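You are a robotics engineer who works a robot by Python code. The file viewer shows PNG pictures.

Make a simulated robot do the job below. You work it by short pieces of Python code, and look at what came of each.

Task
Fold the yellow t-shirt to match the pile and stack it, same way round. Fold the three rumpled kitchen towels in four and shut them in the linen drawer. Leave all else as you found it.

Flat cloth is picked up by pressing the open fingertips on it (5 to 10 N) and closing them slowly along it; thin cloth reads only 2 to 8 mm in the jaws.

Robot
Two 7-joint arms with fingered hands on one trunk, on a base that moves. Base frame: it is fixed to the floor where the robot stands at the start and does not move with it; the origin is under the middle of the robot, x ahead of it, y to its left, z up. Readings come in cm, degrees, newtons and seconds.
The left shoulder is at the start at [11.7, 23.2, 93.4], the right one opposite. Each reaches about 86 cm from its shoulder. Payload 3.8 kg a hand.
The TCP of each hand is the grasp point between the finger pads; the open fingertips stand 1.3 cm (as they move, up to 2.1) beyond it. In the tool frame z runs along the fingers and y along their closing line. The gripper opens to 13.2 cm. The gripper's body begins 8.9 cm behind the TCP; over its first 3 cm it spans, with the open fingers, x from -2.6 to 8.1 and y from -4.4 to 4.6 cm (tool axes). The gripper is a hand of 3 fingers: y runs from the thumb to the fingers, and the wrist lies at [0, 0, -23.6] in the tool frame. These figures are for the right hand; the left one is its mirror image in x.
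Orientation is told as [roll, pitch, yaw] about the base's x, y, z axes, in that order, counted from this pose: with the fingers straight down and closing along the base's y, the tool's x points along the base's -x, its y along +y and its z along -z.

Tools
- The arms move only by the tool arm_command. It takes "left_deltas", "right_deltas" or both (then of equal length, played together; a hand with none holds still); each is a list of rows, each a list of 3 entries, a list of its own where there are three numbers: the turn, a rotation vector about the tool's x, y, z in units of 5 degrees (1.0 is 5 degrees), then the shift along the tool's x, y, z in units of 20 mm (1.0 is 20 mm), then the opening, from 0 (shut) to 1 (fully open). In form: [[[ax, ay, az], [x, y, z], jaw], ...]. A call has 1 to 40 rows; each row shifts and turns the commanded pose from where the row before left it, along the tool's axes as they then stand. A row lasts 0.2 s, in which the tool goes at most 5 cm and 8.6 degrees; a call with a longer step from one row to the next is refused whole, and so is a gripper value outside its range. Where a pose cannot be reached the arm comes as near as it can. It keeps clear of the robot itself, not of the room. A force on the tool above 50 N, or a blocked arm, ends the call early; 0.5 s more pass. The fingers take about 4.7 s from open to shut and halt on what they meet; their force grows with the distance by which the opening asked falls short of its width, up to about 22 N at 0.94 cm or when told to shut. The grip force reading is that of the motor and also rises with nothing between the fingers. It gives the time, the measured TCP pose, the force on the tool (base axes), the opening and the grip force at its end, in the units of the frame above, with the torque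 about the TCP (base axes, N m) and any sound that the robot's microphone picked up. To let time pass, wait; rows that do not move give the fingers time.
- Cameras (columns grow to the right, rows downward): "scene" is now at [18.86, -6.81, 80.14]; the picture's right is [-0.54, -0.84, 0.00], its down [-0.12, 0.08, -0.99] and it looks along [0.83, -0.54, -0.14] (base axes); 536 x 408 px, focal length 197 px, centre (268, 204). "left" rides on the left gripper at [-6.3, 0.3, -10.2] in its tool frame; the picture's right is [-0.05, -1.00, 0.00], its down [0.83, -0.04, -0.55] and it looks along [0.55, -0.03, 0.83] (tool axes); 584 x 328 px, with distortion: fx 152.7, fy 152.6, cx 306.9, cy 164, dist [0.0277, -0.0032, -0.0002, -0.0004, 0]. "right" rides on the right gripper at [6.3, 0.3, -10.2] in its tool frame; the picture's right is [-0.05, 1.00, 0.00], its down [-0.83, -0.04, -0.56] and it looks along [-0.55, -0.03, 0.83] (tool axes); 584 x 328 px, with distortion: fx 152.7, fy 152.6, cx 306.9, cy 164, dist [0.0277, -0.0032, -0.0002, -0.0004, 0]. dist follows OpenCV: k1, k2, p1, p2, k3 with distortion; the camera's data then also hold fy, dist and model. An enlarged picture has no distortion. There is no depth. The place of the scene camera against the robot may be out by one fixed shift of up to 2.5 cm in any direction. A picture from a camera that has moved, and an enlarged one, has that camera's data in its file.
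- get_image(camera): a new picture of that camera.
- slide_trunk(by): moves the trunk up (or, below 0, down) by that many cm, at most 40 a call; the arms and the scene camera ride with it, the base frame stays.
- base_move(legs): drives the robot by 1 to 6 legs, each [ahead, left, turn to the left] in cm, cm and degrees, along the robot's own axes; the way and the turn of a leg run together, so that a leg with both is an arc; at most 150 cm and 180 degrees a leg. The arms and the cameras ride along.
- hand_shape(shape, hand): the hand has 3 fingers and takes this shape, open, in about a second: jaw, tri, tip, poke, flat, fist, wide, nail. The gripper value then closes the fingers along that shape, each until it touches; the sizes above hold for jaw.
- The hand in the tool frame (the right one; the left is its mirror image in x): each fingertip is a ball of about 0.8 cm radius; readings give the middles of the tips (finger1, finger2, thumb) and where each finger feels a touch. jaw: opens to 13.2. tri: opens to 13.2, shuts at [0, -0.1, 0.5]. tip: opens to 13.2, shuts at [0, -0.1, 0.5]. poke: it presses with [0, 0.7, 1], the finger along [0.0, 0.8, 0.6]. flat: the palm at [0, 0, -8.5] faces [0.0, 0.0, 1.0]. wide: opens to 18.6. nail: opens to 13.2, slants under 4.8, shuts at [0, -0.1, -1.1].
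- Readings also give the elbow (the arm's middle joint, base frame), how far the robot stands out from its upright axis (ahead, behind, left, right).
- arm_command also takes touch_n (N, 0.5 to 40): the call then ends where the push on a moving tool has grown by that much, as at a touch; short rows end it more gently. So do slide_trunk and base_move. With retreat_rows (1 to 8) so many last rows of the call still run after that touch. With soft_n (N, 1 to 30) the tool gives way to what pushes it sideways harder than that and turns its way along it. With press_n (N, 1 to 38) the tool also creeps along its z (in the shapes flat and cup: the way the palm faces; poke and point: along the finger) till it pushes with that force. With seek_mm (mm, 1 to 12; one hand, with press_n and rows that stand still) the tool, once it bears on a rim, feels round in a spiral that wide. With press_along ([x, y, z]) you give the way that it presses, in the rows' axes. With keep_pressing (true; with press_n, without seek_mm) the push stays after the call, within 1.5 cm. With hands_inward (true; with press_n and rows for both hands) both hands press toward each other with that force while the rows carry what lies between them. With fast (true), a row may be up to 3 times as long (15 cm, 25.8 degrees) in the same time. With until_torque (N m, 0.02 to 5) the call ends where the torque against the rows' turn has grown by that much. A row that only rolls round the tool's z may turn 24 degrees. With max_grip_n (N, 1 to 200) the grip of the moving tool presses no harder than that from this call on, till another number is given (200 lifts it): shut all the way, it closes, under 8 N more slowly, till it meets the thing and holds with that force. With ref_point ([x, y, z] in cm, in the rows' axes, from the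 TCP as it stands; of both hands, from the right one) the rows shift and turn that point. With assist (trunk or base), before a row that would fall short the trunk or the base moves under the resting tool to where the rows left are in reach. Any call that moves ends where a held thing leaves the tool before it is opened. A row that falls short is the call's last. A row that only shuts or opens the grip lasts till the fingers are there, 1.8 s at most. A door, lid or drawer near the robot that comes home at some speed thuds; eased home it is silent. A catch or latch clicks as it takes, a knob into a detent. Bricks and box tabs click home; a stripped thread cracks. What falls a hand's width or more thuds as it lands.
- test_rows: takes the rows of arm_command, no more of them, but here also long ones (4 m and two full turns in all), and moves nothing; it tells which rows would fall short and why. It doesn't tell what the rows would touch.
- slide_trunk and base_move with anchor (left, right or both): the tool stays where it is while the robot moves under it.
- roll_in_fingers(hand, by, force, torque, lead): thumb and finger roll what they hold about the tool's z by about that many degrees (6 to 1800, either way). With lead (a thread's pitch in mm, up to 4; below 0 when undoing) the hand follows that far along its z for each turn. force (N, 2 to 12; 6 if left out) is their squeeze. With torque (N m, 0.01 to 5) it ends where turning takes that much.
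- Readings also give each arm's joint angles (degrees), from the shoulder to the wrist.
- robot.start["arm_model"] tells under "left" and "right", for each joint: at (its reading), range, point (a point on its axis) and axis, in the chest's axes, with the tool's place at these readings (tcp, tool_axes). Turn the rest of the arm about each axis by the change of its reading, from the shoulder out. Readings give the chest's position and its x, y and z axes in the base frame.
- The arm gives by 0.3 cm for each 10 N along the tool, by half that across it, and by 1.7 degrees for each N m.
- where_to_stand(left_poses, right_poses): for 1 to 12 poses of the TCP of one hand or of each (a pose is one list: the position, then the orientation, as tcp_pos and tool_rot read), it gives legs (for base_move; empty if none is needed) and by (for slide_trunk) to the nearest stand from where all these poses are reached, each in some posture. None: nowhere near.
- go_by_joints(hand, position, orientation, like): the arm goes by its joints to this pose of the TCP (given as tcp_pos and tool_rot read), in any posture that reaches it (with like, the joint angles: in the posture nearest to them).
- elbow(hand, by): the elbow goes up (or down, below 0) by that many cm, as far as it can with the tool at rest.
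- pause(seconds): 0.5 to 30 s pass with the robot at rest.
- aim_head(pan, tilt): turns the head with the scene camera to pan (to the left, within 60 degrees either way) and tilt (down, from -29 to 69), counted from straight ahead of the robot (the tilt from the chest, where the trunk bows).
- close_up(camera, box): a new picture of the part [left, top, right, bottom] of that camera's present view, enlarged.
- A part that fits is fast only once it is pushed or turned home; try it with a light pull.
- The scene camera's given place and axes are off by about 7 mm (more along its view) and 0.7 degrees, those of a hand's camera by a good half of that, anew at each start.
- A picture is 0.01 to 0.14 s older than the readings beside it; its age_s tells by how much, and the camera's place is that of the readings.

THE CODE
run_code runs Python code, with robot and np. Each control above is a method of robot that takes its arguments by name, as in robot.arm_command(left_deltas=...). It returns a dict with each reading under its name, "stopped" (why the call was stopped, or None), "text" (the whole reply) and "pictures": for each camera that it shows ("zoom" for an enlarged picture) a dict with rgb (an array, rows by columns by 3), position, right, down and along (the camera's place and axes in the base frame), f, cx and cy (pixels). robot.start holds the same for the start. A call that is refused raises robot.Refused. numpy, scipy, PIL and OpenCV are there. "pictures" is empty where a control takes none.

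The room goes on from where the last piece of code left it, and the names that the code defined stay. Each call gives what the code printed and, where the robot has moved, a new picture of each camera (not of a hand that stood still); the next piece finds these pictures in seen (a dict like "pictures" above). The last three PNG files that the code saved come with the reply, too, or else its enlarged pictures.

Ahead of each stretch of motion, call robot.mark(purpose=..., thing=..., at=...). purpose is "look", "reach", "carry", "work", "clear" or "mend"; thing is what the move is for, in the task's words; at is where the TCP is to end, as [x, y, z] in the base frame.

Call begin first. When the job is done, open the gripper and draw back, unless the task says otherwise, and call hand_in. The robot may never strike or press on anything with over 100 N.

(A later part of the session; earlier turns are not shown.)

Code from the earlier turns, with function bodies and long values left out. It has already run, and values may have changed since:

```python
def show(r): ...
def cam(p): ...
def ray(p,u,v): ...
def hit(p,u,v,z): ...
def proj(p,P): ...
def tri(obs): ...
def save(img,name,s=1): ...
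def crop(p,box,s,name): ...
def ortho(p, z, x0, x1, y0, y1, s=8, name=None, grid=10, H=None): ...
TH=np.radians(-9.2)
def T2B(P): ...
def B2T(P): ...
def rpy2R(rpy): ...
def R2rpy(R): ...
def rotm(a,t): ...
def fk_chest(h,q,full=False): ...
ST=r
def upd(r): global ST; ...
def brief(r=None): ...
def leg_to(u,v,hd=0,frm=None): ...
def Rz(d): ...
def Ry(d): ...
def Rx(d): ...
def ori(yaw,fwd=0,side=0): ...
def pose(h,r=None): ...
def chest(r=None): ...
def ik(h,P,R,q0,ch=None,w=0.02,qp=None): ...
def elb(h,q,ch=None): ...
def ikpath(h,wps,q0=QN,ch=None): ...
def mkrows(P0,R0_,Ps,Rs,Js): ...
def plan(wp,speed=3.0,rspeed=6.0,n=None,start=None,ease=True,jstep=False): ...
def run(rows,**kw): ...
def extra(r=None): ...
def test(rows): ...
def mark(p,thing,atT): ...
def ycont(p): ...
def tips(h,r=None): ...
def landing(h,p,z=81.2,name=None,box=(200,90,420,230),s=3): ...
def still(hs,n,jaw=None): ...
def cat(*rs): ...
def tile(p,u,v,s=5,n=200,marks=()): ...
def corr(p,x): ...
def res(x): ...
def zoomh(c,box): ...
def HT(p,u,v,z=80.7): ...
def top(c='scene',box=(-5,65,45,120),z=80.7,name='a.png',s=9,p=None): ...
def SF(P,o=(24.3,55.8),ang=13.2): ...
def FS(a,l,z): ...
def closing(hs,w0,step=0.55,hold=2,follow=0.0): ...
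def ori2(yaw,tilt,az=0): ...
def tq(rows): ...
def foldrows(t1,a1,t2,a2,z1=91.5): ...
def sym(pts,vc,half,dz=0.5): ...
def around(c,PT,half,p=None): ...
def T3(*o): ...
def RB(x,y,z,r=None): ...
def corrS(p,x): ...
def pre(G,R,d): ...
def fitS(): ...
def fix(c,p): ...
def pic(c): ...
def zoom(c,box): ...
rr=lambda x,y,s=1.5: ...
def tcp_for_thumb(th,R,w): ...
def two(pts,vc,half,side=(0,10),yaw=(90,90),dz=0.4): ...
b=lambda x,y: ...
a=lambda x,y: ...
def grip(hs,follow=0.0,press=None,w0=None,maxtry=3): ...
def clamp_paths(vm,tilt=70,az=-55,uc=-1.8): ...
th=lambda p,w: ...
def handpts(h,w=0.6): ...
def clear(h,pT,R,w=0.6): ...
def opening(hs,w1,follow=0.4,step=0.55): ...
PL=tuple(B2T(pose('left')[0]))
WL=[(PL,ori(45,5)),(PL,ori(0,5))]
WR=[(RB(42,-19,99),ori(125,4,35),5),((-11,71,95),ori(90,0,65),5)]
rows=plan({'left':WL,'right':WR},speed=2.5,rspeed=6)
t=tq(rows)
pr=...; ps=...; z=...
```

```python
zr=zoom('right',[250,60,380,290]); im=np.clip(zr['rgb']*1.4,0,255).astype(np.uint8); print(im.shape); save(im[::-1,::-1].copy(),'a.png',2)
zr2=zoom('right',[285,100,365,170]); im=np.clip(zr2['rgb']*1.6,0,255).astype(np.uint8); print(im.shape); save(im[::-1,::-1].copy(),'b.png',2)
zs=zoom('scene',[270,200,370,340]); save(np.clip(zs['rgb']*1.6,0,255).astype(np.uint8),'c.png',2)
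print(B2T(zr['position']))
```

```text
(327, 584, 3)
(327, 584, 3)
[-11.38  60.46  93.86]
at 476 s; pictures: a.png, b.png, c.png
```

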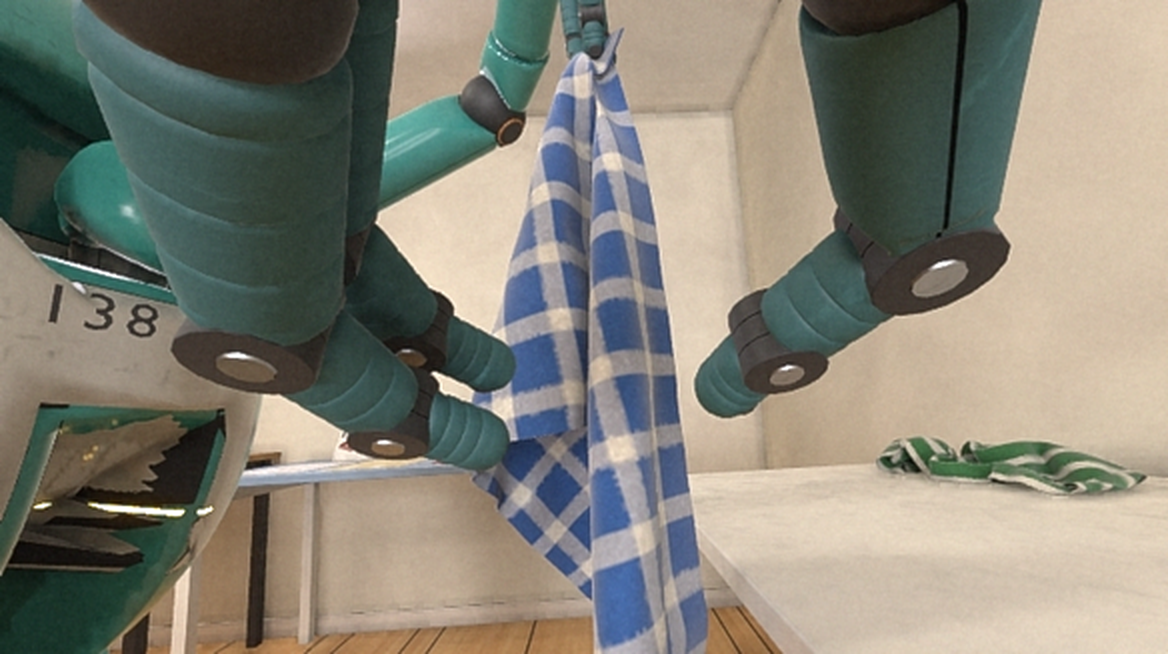

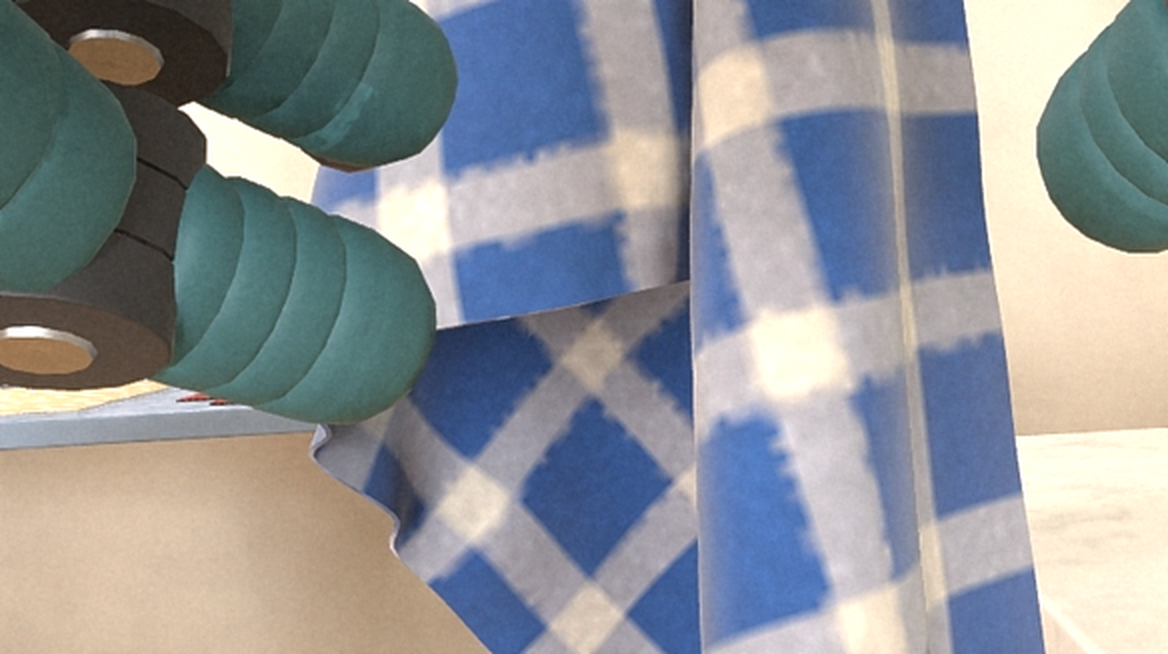

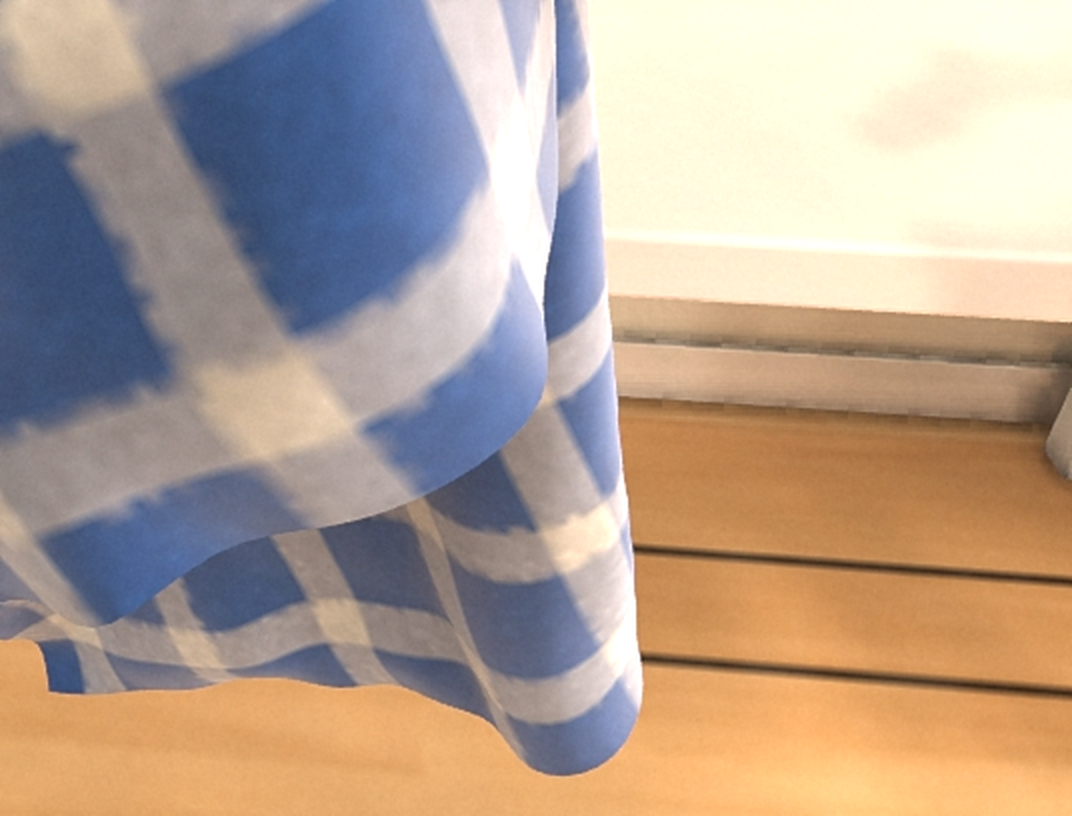

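```python
def rot(p,x,y,s=2):
    h,w=p['rgb'].shape[:2]; return (p,w-1-x/s,h-1-y/s)
zr2=zoom('right',[285,100,365,170]); zs=zoom('scene',[270,200,370,340])
im=np.clip(zr2['rgb']*1.3,0,255).astype(np.uint8); save(im[::-1,::-1].copy(),'b.png',2); save(np.clip(zs['rgb']*1.1,0,255).astype(np.uint8),'c.png',2)
for nm,r_,s_ in [('crossA-sA',(415,215),(270,410)),('crossA-sB',(415,215),(520,190)),('crossB-sB',(640,170),(520,190)),('edge stripe',(445,326),(375,512)),('edge stripe2',(445,326),(545,290))]:
    print(nm,T3(rot(zr2,*r_),(zs,s_[0]/2,s_[1]/2)))
def rayT(p,x,y,vs):
    o=B2T(p['position']); q=HT(p,x,y,o[2]-5 ); d=(q-o); 
    return [np.round(o+d*(v-o[1])/d[1],1) for v in vs]
def ray2(p,x,y):
    d=np.array(p['along'])+np.array(p['right'])*(x-p['cx'])/p['f']+np.array(p['down'])*(y-p['cy'])/p['f']
    o=B2T(p['position']); return o,B2T(np.array(p['position'])+d)-o
def atv(p,x,y,v): o,d=ray2(p,x,y); return np.round(o+d*(v-o[1])/d[1],1)
def atu(p,x,y,u): o,d=ray2(p,x,y); return np.round(o+d*(u-o[0])/d[0],1)
print('B ray',[atv(*rot(zr2,690,280),v) for v in (84,86,88,90,92)])
print('pleat far edge',[atv(*rot(zr2,990,280),v) for v in (84,86,88,90,92)])
print('scene flap silhouette',[atu(zs,547/2,380/2,u) for u in (-18,-16,-14,-12,-10)])
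print('scene pleat silhouette',[atu(zs,606/2,240/2,u) for u in (-12,-10,-8,-6)],[atu(zs,595/2,100/2,u) for u in (-12,-10,-8,-6)])
zl=zoom('left',[260,70,350,160]); save(np.clip(zl['rgb']*1.3,0,255).astype(np.uint8),'a.png',2)
```

```text
crossA-sA (array([-19. ,  90.3,  94.1]), [1.86, 1.86])
crossA-sB (array([-17.3,  87.2,  94.8]), [0.6, 0.6])
crossB-sB (array([-13.9,  86.6,  94.1]), [2.06, 2.06])
edge stripe (array([-18.3,  89.1,  91.9]), [1.95, 1.95])
edge stripe2 (array([-16.8,  86.6,  92.7]), [0.64, 0.64])
B ray [array([-11.9,  84. ,  93.8]), array([-11.9,  86. ,  93.8]), array([-11.9,  88. ,  93.8]), array([-12. ,  90. ,  93.8]), array([-12. ,  92. ,  93.8])]
pleat far edge [array([-7. , 84. , 93.5]), array([-6.6, 86. , 93.5]), array([-6.2, 88. , 93.5]), array([-5.9, 90. , 93.5]), array([-5.5, 92. , 93.4])]
scene flap silhouette [array([-18. ,  86.5,  91.4]), array([-16. ,  85.9,  89.4]), array([-14. ,  85.4,  87.5]), array([-12. ,  84.9,  85.5]), array([-10. ,  84.3,  83.6])]
scene pleat silhouette [array([-12. ,  84.3,  89.2]), array([-10. ,  83.7,  87.6]), array([-8. , 83.1, 86.1]), array([-6. , 82.5, 84.5])] [array([-12. ,  84.9,  92.3]), array([-10. ,  84.4,  91.1]), array([-8. , 83.9, 89.9]), array([-6. , 83.3, 88.7])]
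at 476 s; pictures: b.png, c.png, a.png
```

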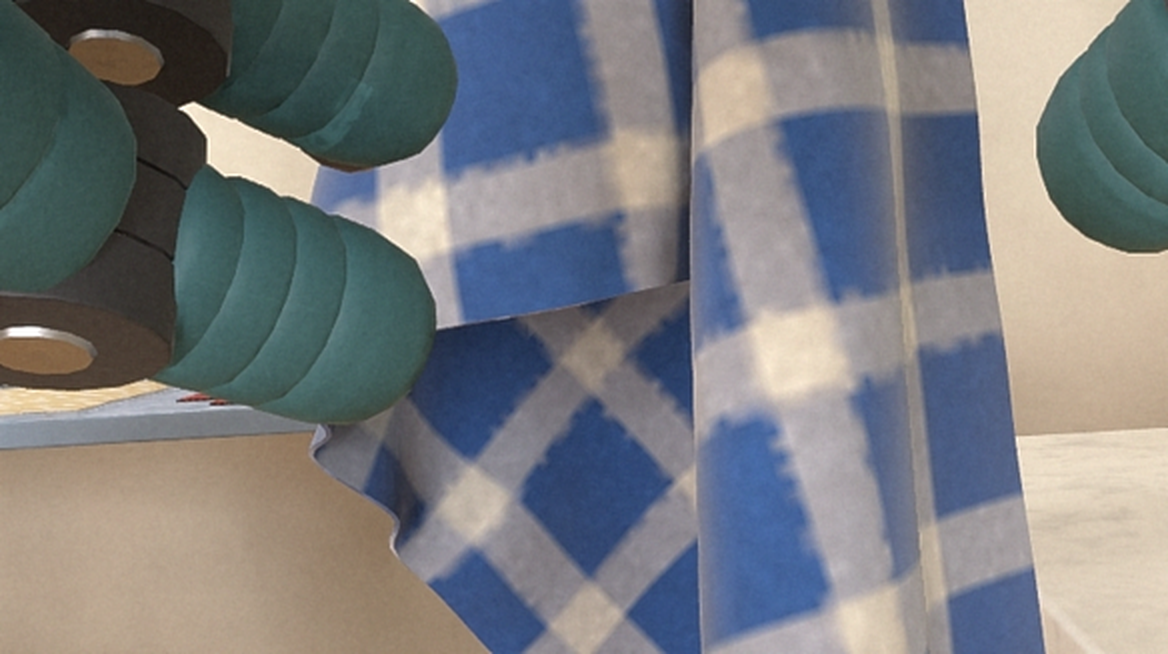

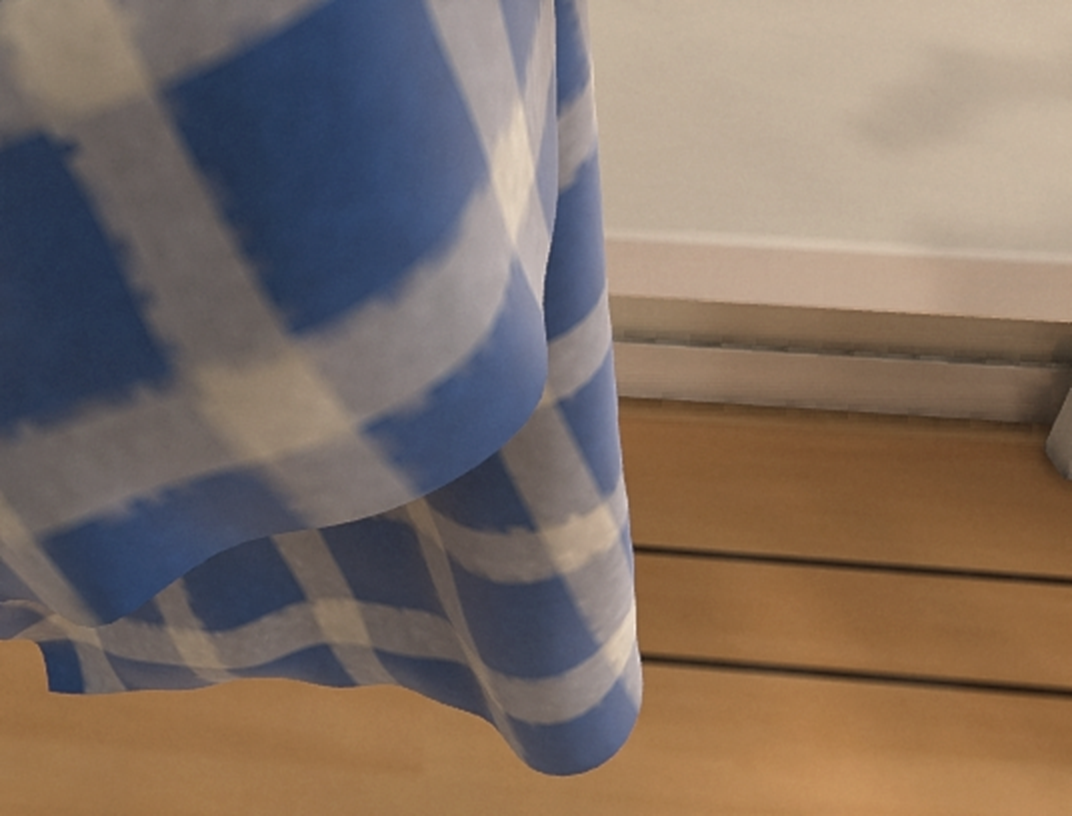

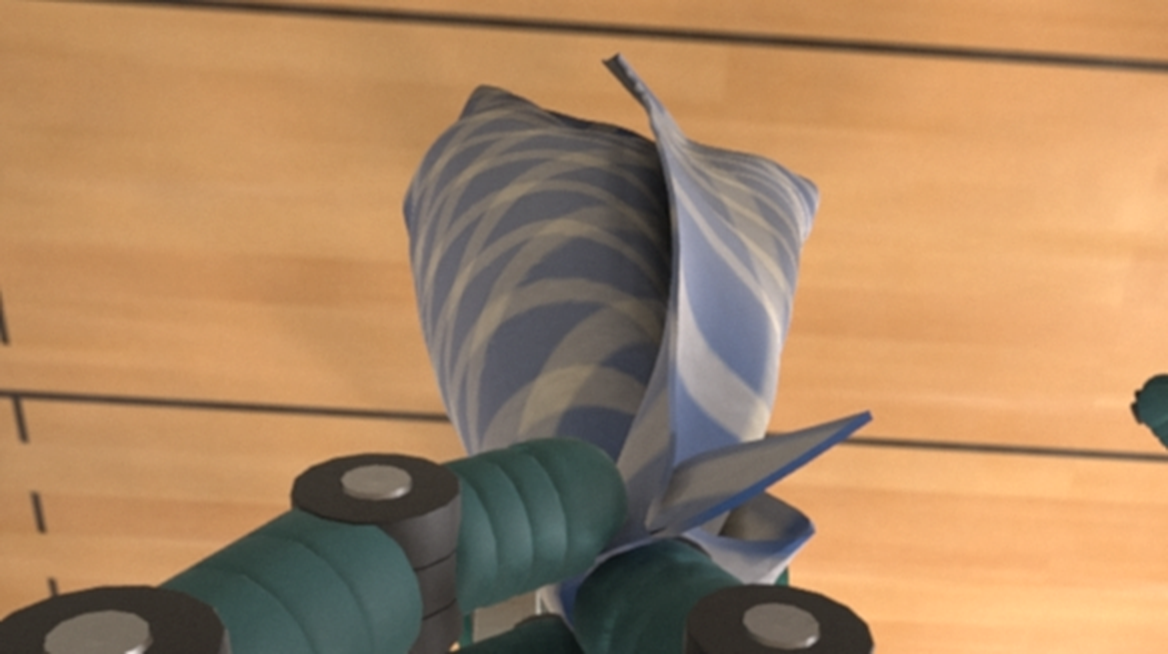

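```python
def oriv(z,y):
    "tool axes from the finger direction z and the thumb-to-fingers direction y, both in the table frame"
    z=np.array(z,float); z/=np.linalg.norm(z); y=np.array(y,float); y-=z*(y@z); y/=np.linalg.norm(y)
    return Rz(np.degrees(TH))@np.stack([np.cross(y,z),y,z],1)
Rg=oriv((0.14,0.60,0.79),(0,-0.8,0.6))
Rm=oriv((0.15,0.95,0.25),(-0.7,-0.1,0.7))
P0=tcp_for_thumb((-15,84.5,88.5),Rg,4.6); P1=tcp_for_thumb((-14.8,90.3,89.5),Rg,4.6); P2=tcp_for_thumb((-14.8,90.5,95.5),Rg,4.6)
print(np.round([P0,P1,P2],1))
WR=[((-14,74,92),Rm,4.6),(P0,Rg,4.6),(P1,Rg,4.6)]
ikpath('right',[w[:2] for w in WR]+[(P2,Rg)],ST['right_joint angles'])
rows=plan({'right':WR+[(P2,Rg,4.6)]},speed=2.5,rspeed=7); print(tq(rows))
```

```text
[[-15.1  81.7  90.1]
 [-14.9  87.5  91.1]
 [-14.9  87.7  97.1]]
r [-14  74  92] q [ 26.  59. -46.  93.   1.  59.   7.] err 0.00 elbow [-41.  38. 100.]
r [-15.1  81.7  90.1] q [ 29.  26. -52.  63.  13.  89.  42.] err 0.00 elbow [-38.  53.  89.]
r [-14.9  87.5  91.1] q [ 30.  19. -51.  63.  10.  84.  40.] err 0.00 elbow [-38.  57.  88.]
r [-14.9  87.7  97.1] q [ 28.  24. -48.  80.  11.  72.  41.] err 0.00 elbow [-38.  54.  89.]
every row is in reach
at 476 s; pictures: scene
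```

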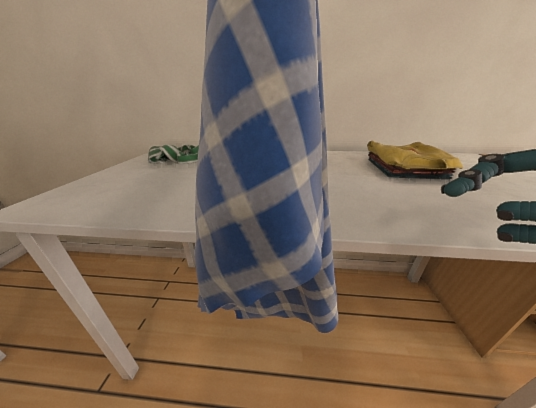

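```python
rows=plan({'right':WR},speed=2.2,rspeed=7)
mark('reach','blue kitchen towel: second corner',P1)
run(rows); brief()
ps,pr=pic('scene'),pic('right')
zs=zoom('scene',[230,180,430,380]); save(np.clip(zs['rgb']*1.2,0,255).astype(np.uint8),'a.png',2)
save(np.clip(pr['rgb']*1.2,0,255).astype(np.uint8),'b.png',2)
zr=zoom('right',[200,60,420,240]); save(np.clip(zr['rgb']*1.3,0,255).astype(np.uint8),'c.png',2)
print(np.round([B2T(x) for x in tips('right')],1))
```

```text
t=481.3 stop=None
 l T=[-9.94, 91.93, 123.69] rot=[0.0, -4.9, -9.3] F=[0.2, -0.3, -0.9] w=0.00 gf=22.2 q=[130.5, 46.0, -74.5, 83.2, -62.1, 103.3, -20.4]
 r T=[-14.9, 87.46, 91.09] rot=[142.4, 6.5, -13.9] F=[-0.4, 0.2, -0.4] w=4.61 gf=0.1 q=[34.6, 22.8, -60.9, 64.4, 19.7, 85.0, 34.1]
 base T=[-53.1, 88.2] hd=0.4
[[-16.1  85.3  93.5]
 [-13.6  85.2  93.3]
 [-14.9  90.3  89.5]]
at 482 s; pictures: scene, right, a.png, b.png, c.png
```

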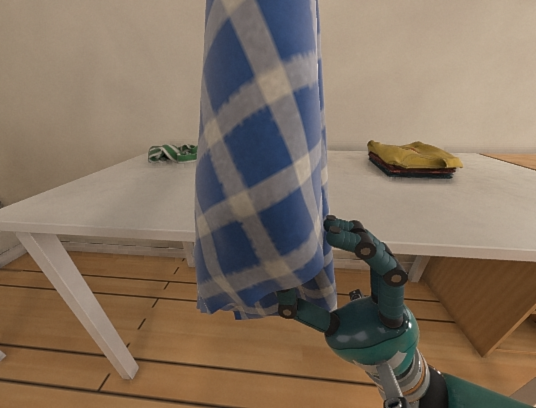

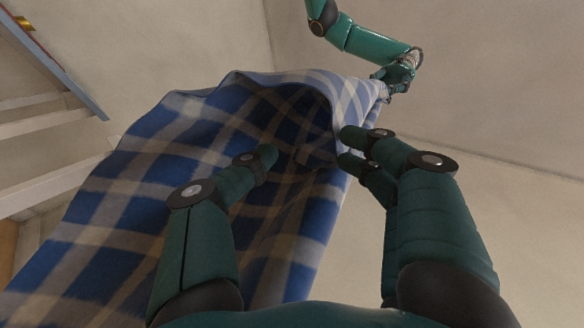

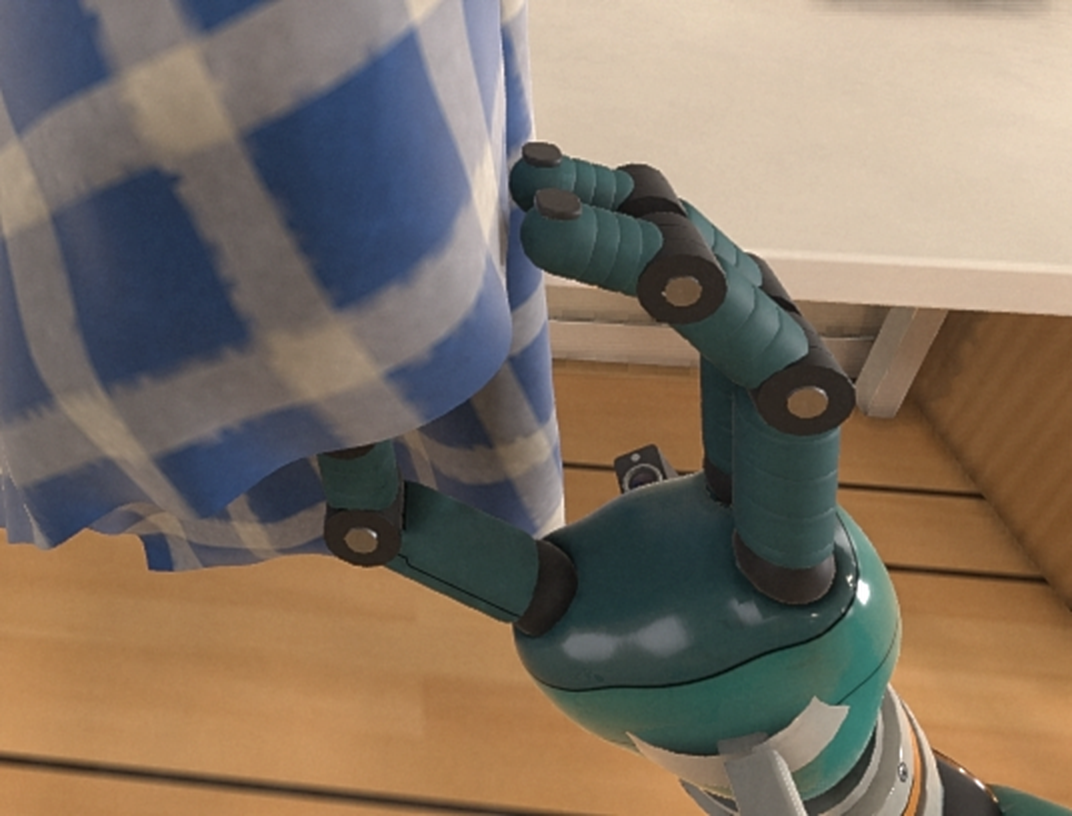

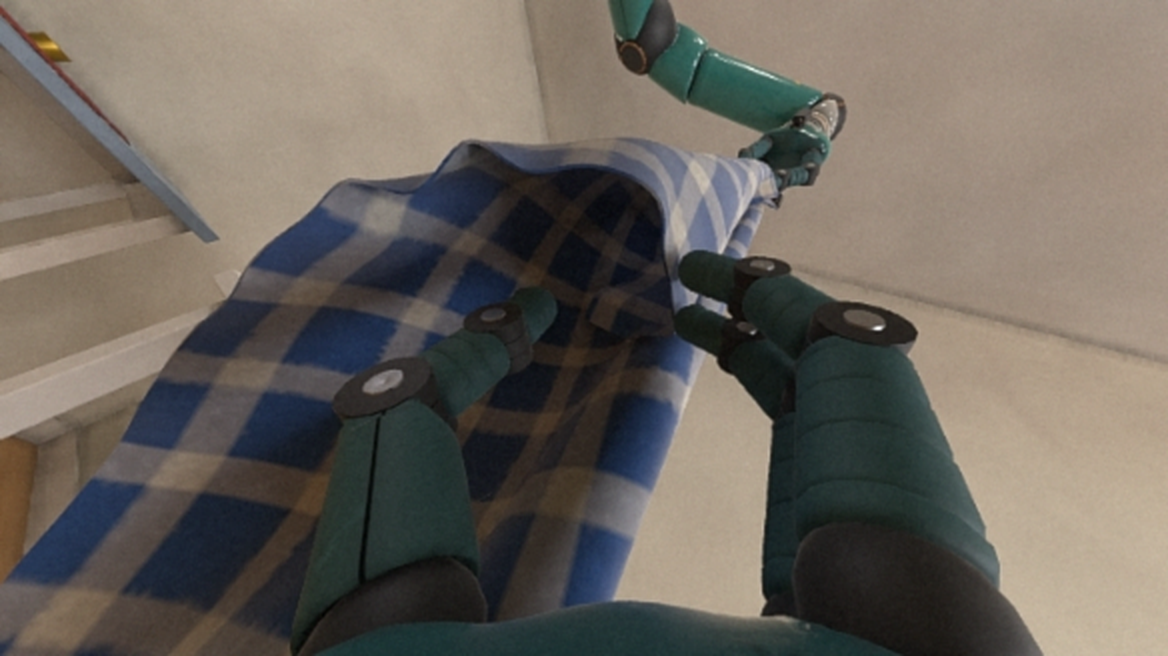

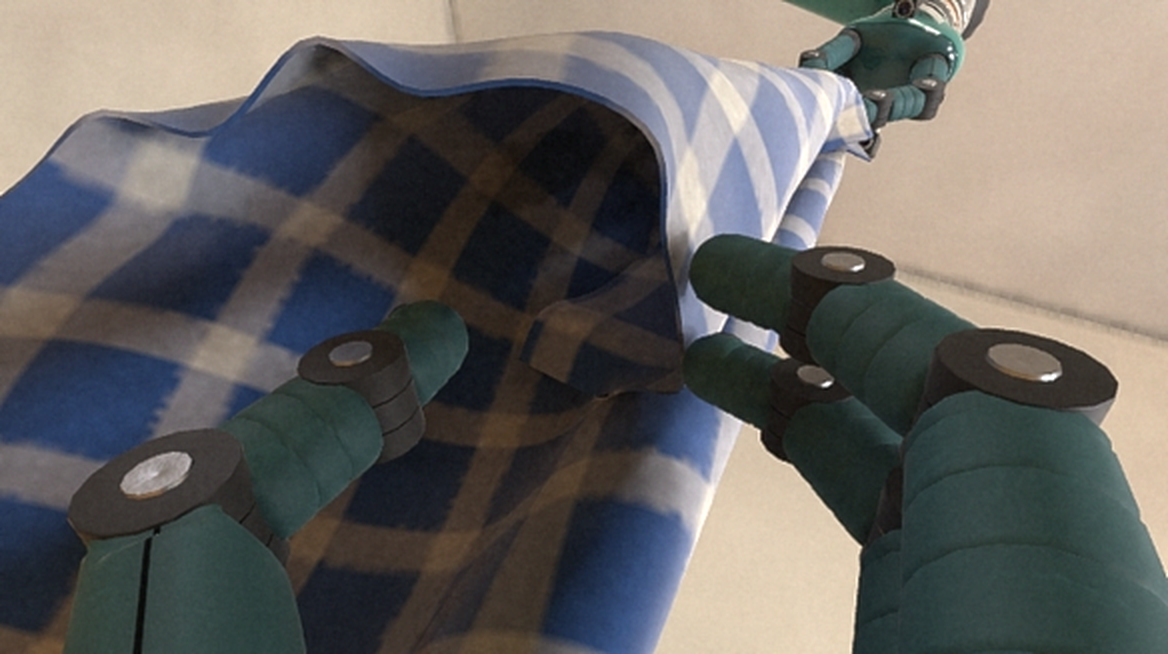

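```python
zr3=zoom('right',[270,110,360,190]); g=(np.clip(zr3['rgb']/255.*3.0,0,1)**0.8*255).astype(np.uint8); save(g,'a.png',2)
print('cam',B2T(zr['position']))
for nm,xy in [('corner',(522,362)),('mid',(600,395)),('turn',(683,390)),('edge',(665,250)),('edge2',(660,165)),('edge3',(560,92))]:
    print(nm,[HT(zr,xy[0]/2,xy[1]/2,z).round(1).tolist() for z in (92,93,94,95,96)])
```

```text
cam [-21.61  82.19  84.7 ]
corner [[-12.8, 89.9, 92.0], [-11.6, 90.9, 93.0], [-10.4, 92.0, 94.0], [-9.2, 93.0, 95.0], [-8.0, 94.1, 96.0]]
mid [[-12.9, 87.5, 92.0], [-11.7, 88.3, 93.0], [-10.6, 89.0, 94.0], [-9.4, 89.7, 95.0], [-8.2, 90.5, 96.0]]
turn [[-14.1, 85.6, 92.0], [-13.1, 86.0, 93.0], [-12.1, 86.5, 94.0], [-11.0, 86.9, 95.0], [-10.0, 87.4, 96.0]]
edge [[-17.0, 86.1, 92.0], [-16.3, 86.7, 93.0], [-15.7, 87.2, 94.0], [-15.1, 87.7, 95.0], [-14.4, 88.3, 96.0]]
edge2 [[-18.3, 86.3, 92.0], [-17.9, 86.8, 93.0], [-17.4, 87.4, 94.0], [-17.0, 88.0, 95.0], [-16.5, 88.5, 96.0]]
edge3 [[-19.1, 88.1, 92.0], [-18.8, 88.9, 93.0], [-18.4, 89.7, 94.0], [-18.1, 90.5, 95.0], [-17.8, 91.3, 96.0]]
at 482 s; pictures: a.png
```

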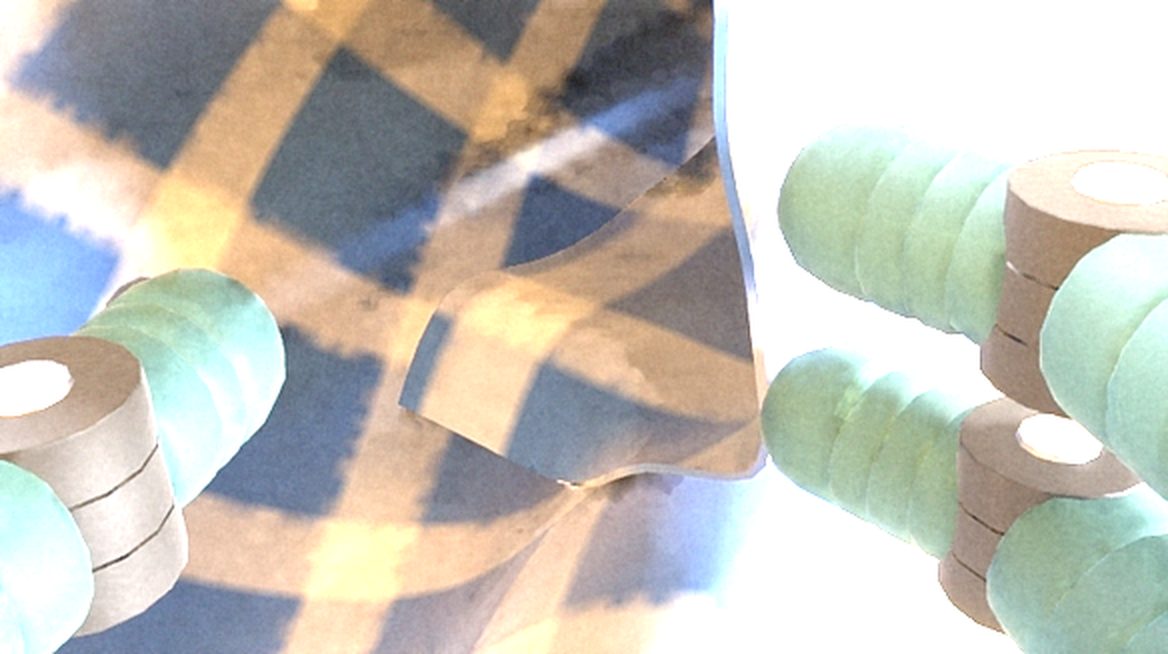

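```python
Rg2=oriv((0.06,0.58,0.81),(0.35,-0.78,0.55))
Pa=tcp_for_thumb((-14.6,89.6,94.8),Rg,4.0); Pb=tcp_for_thumb((-11.6,88.4,95.3),Rg2,3.4)
WR=[(Pa,Rg,4.0),(Pb,Rg2,3.4)]
print(np.round([Pa,Pb],1),clear('right',Pb,Rg2))
rows=plan({'right':WR},speed=1.2,rspeed=4); t=tq(rows); print(t)
mark('reach','blue kitchen towel: second corner',Pb)
run(rows); brief()
def looks(gain=2.2):
    zs=zoom('scene',[230,130,430,330]); save(np.clip(zs['rgb']*1.2,0,255).astype(np.uint8),'a.png',2)
    zr=zoom('right',[230,80,400,220]); save((np.clip(zr['rgb']/255.*gain,0,1)**0.8*255).astype(np.uint8),'c.png',2)
    print(np.round([B2T(x) for x in tips('right')],1)); return zs,zr
zs,zr=looks()
```

```text
[[-14.7  87.1  96.2]
 [-10.7  86.2  96.3]] {}
every row is in reach
t=485.2 stop=None
 l T=[-9.94, 91.93, 123.69] rot=[0.0, -5.0, -9.3] F=[-0.1, -0.3, -0.9] w=0.00 gf=21.9 q=[130.3, 45.9, -74.5, 83.2, -62.1, 103.2, -20.4]
 r T=[-10.77, 86.22, 96.35] rot=[146.9, 14.2, 5.3] F=[-0.7, 0.5, -0.2] w=3.49 gf=0.0 q=[43.6, 26.2, -63.6, 64.3, 26.3, 87.0, 56.3]
 base T=[-53.1, 88.2] hd=0.4
[[-11.   84.2  98.4]
 [ -8.8  84.9  97.7]
 [-11.6  88.5  95.2]]
at 486 s; pictures: scene, right, a.png, c.png
```

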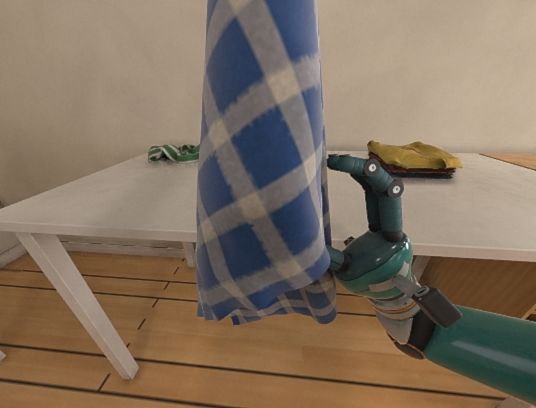

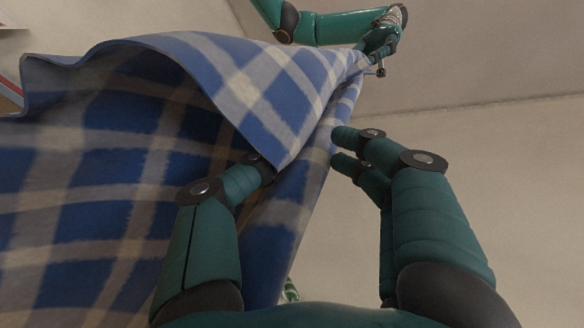

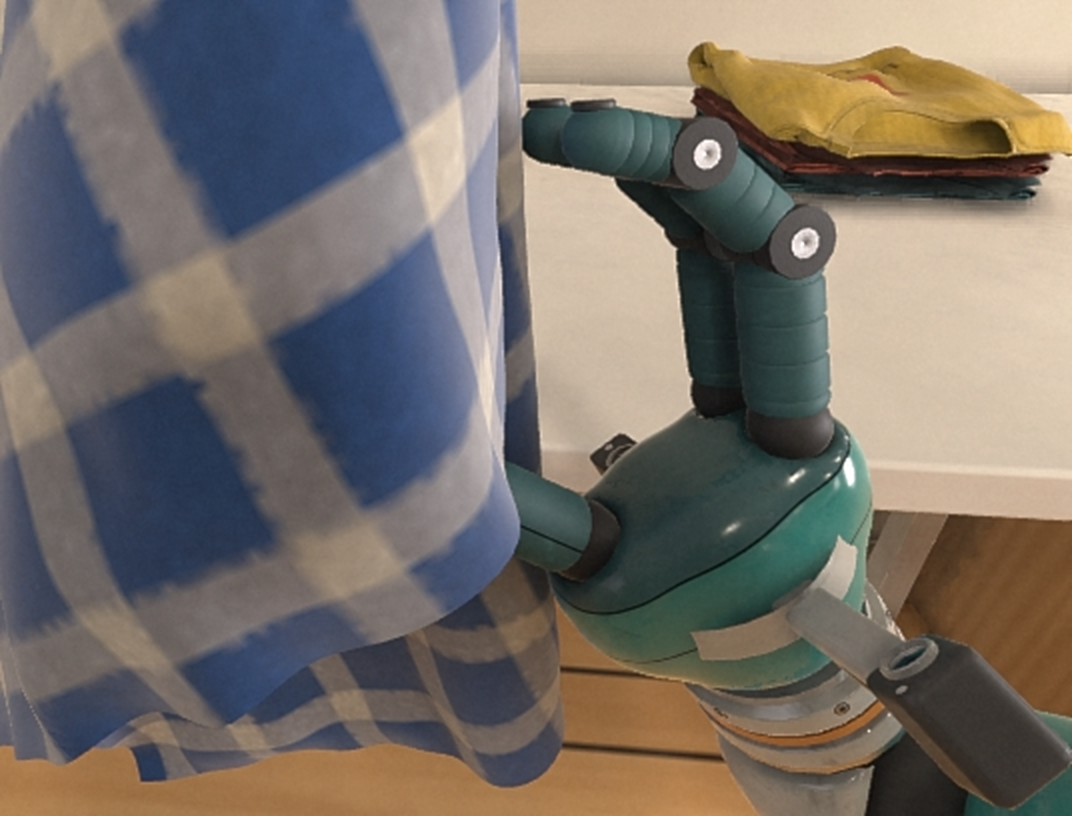

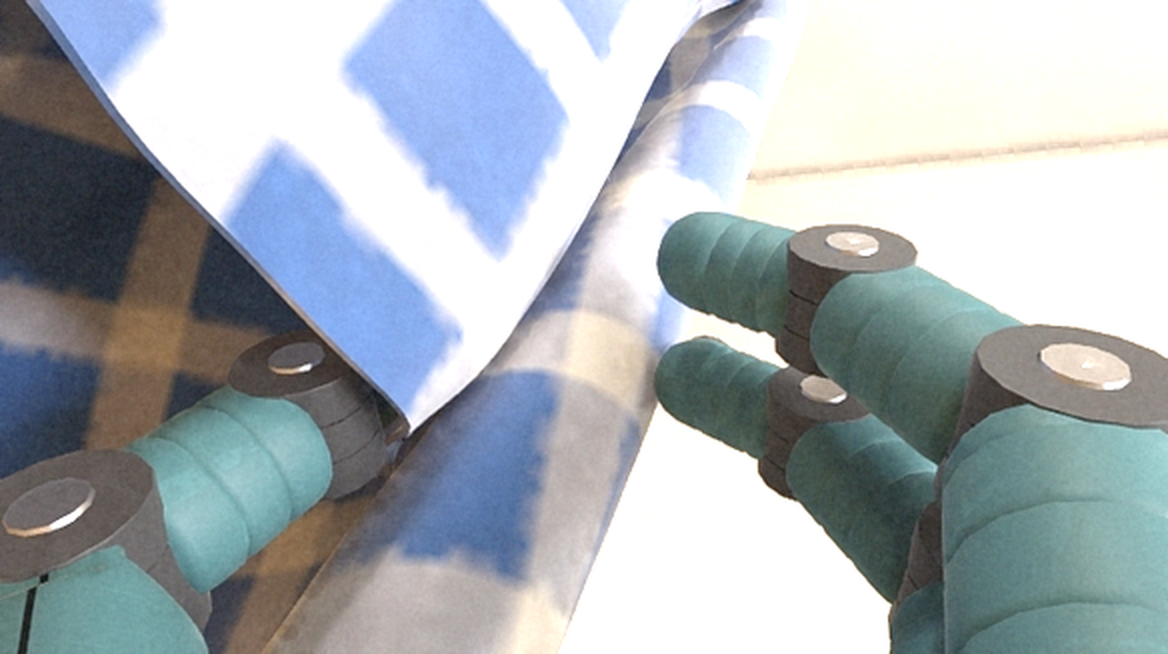

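```python
Pa=tcp_for_thumb((-12.0,87.6,97.3),Rg2,3.4); Pb=tcp_for_thumb((-12.2,83.2,98.6),Rg2,3.4)
rows=plan({'right':[(Pa,Rg2,3.4),(Pb,Rg2,3.4)]},speed=1.0,rspeed=4); t=tq(rows); print(t)
mark('work','blue kitchen towel: draw the corner out',Pb)
run(rows); brief()
zs,zr=looks(1.3)
```

```text
every row is in reach
t=490.7 stop=None
 l T=[-9.94, 91.94, 123.69] rot=[0.0, -4.9, -9.3] F=[-0.1, -0.3, -1.0] w=0.00 gf=22.1 q=[130.3, 46.0, -74.5, 83.2, -62.1, 103.2, -20.4]
 r T=[-11.34, 80.93, 99.55] rot=[146.9, 14.1, 5.9] F=[-0.4, 0.3, -0.5] w=3.49 gf=0.0 q=[41.2, 36.5, -61.1, 76.0, 27.7, 84.7, 58.5]
 base T=[-53.1, 88.2] hd=0.4
[[-11.6  79.  101.6]
 [ -9.3  79.7 101. ]
 [-12.2  83.2  98.4]]
at 491 s; pictures: scene, right, a.png, c.png
```

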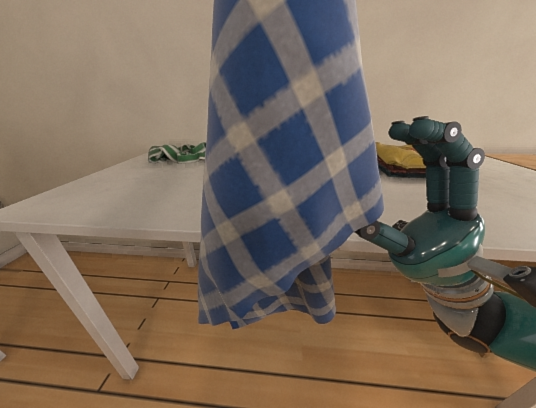

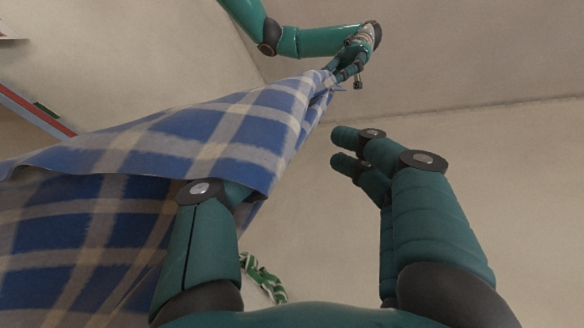

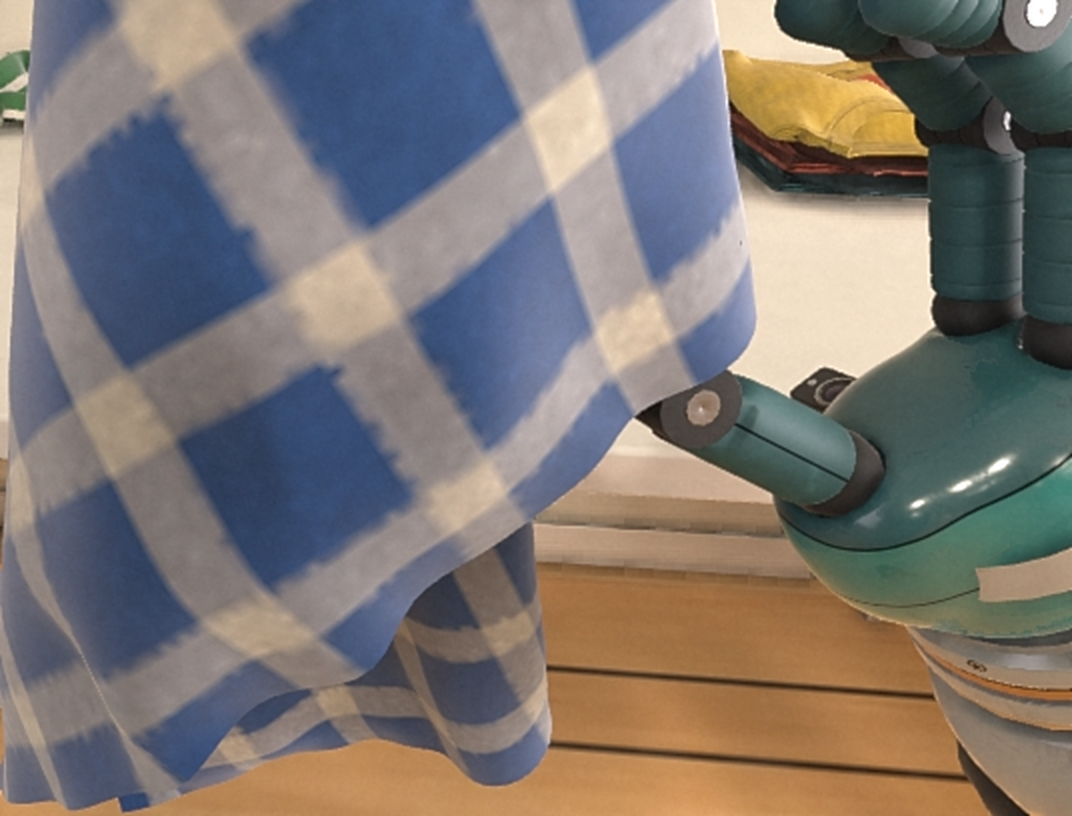

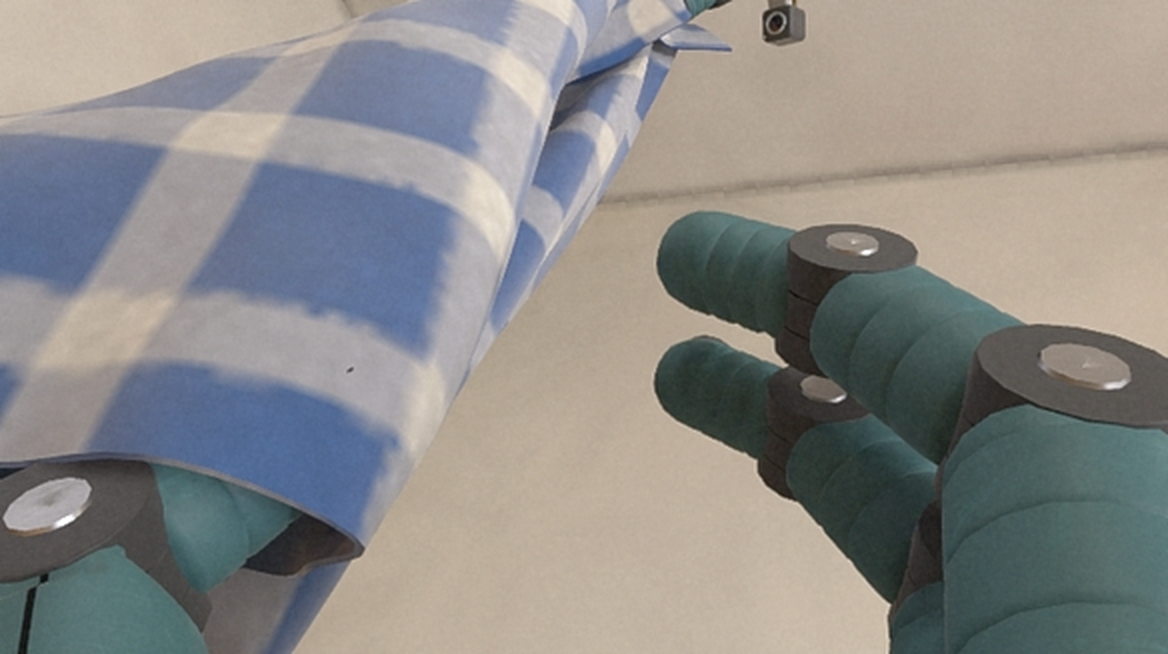

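```python
Rg3=oriv((0.06,0.62,0.78),(0.45,-0.72,0.53))
Pb=tcp_for_thumb((-11.8,77.3,101.2),Rg3,3.4)
rows=plan({'right':[(Pb,Rg3,3.4)]},speed=1.0,rspeed=4); t=tq(rows); print(t,clear('right',Pb,Rg3))
mark('work','blue kitchen towel: draw the corner out',Pb)
run(rows); brief()
def looks(gain=1.3,sb=(300,90,500,290)):
    zs=zoom('scene',list(sb)); save(np.clip(zs['rgb']*1.2,0,255).astype(np.uint8),'a.png',2)
    zr=zoom('right',[150,80,400,260]); save((np.clip(zr['rgb']/255.*gain,0,1)**0.8*255).astype(np.uint8),'c.png',2)
    zl=zoom('left',[270,70,420,190]); save(np.clip(zl['rgb']*1.3,0,255).astype(np.uint8),'b.png',2)
    print(np.round([B2T(x) for x in tips('right')],1)); return zs,zr,zl
zs,zr,zl=looks()
```

```text
every row is in reach {}
t=494.0 stop=None
 l T=[-9.94, 91.93, 123.69] rot=[0.0, -4.9, -9.3] F=[0.2, -0.4, -1.0] w=0.00 gf=21.9 q=[130.4, 46.0, -74.5, 83.2, -62.1, 103.3, -20.4]
 r T=[-10.68, 75.23, 102.24] rot=[145.8, 19.1, 10.3] F=[-0.3, 0.1, -0.2] w=3.49 gf=0.1 q=[41.6, 47.9, -61.4, 82.9, 31.8, 84.2, 67.2]
 base T=[-53.1, 88.2] hd=0.4
[[-10.6  73.3 104.4]
 [ -8.5  74.2 103.5]
 [-11.8  77.3 101.1]]
at 495 s; pictures: scene, right, a.png, c.png, b.png
```

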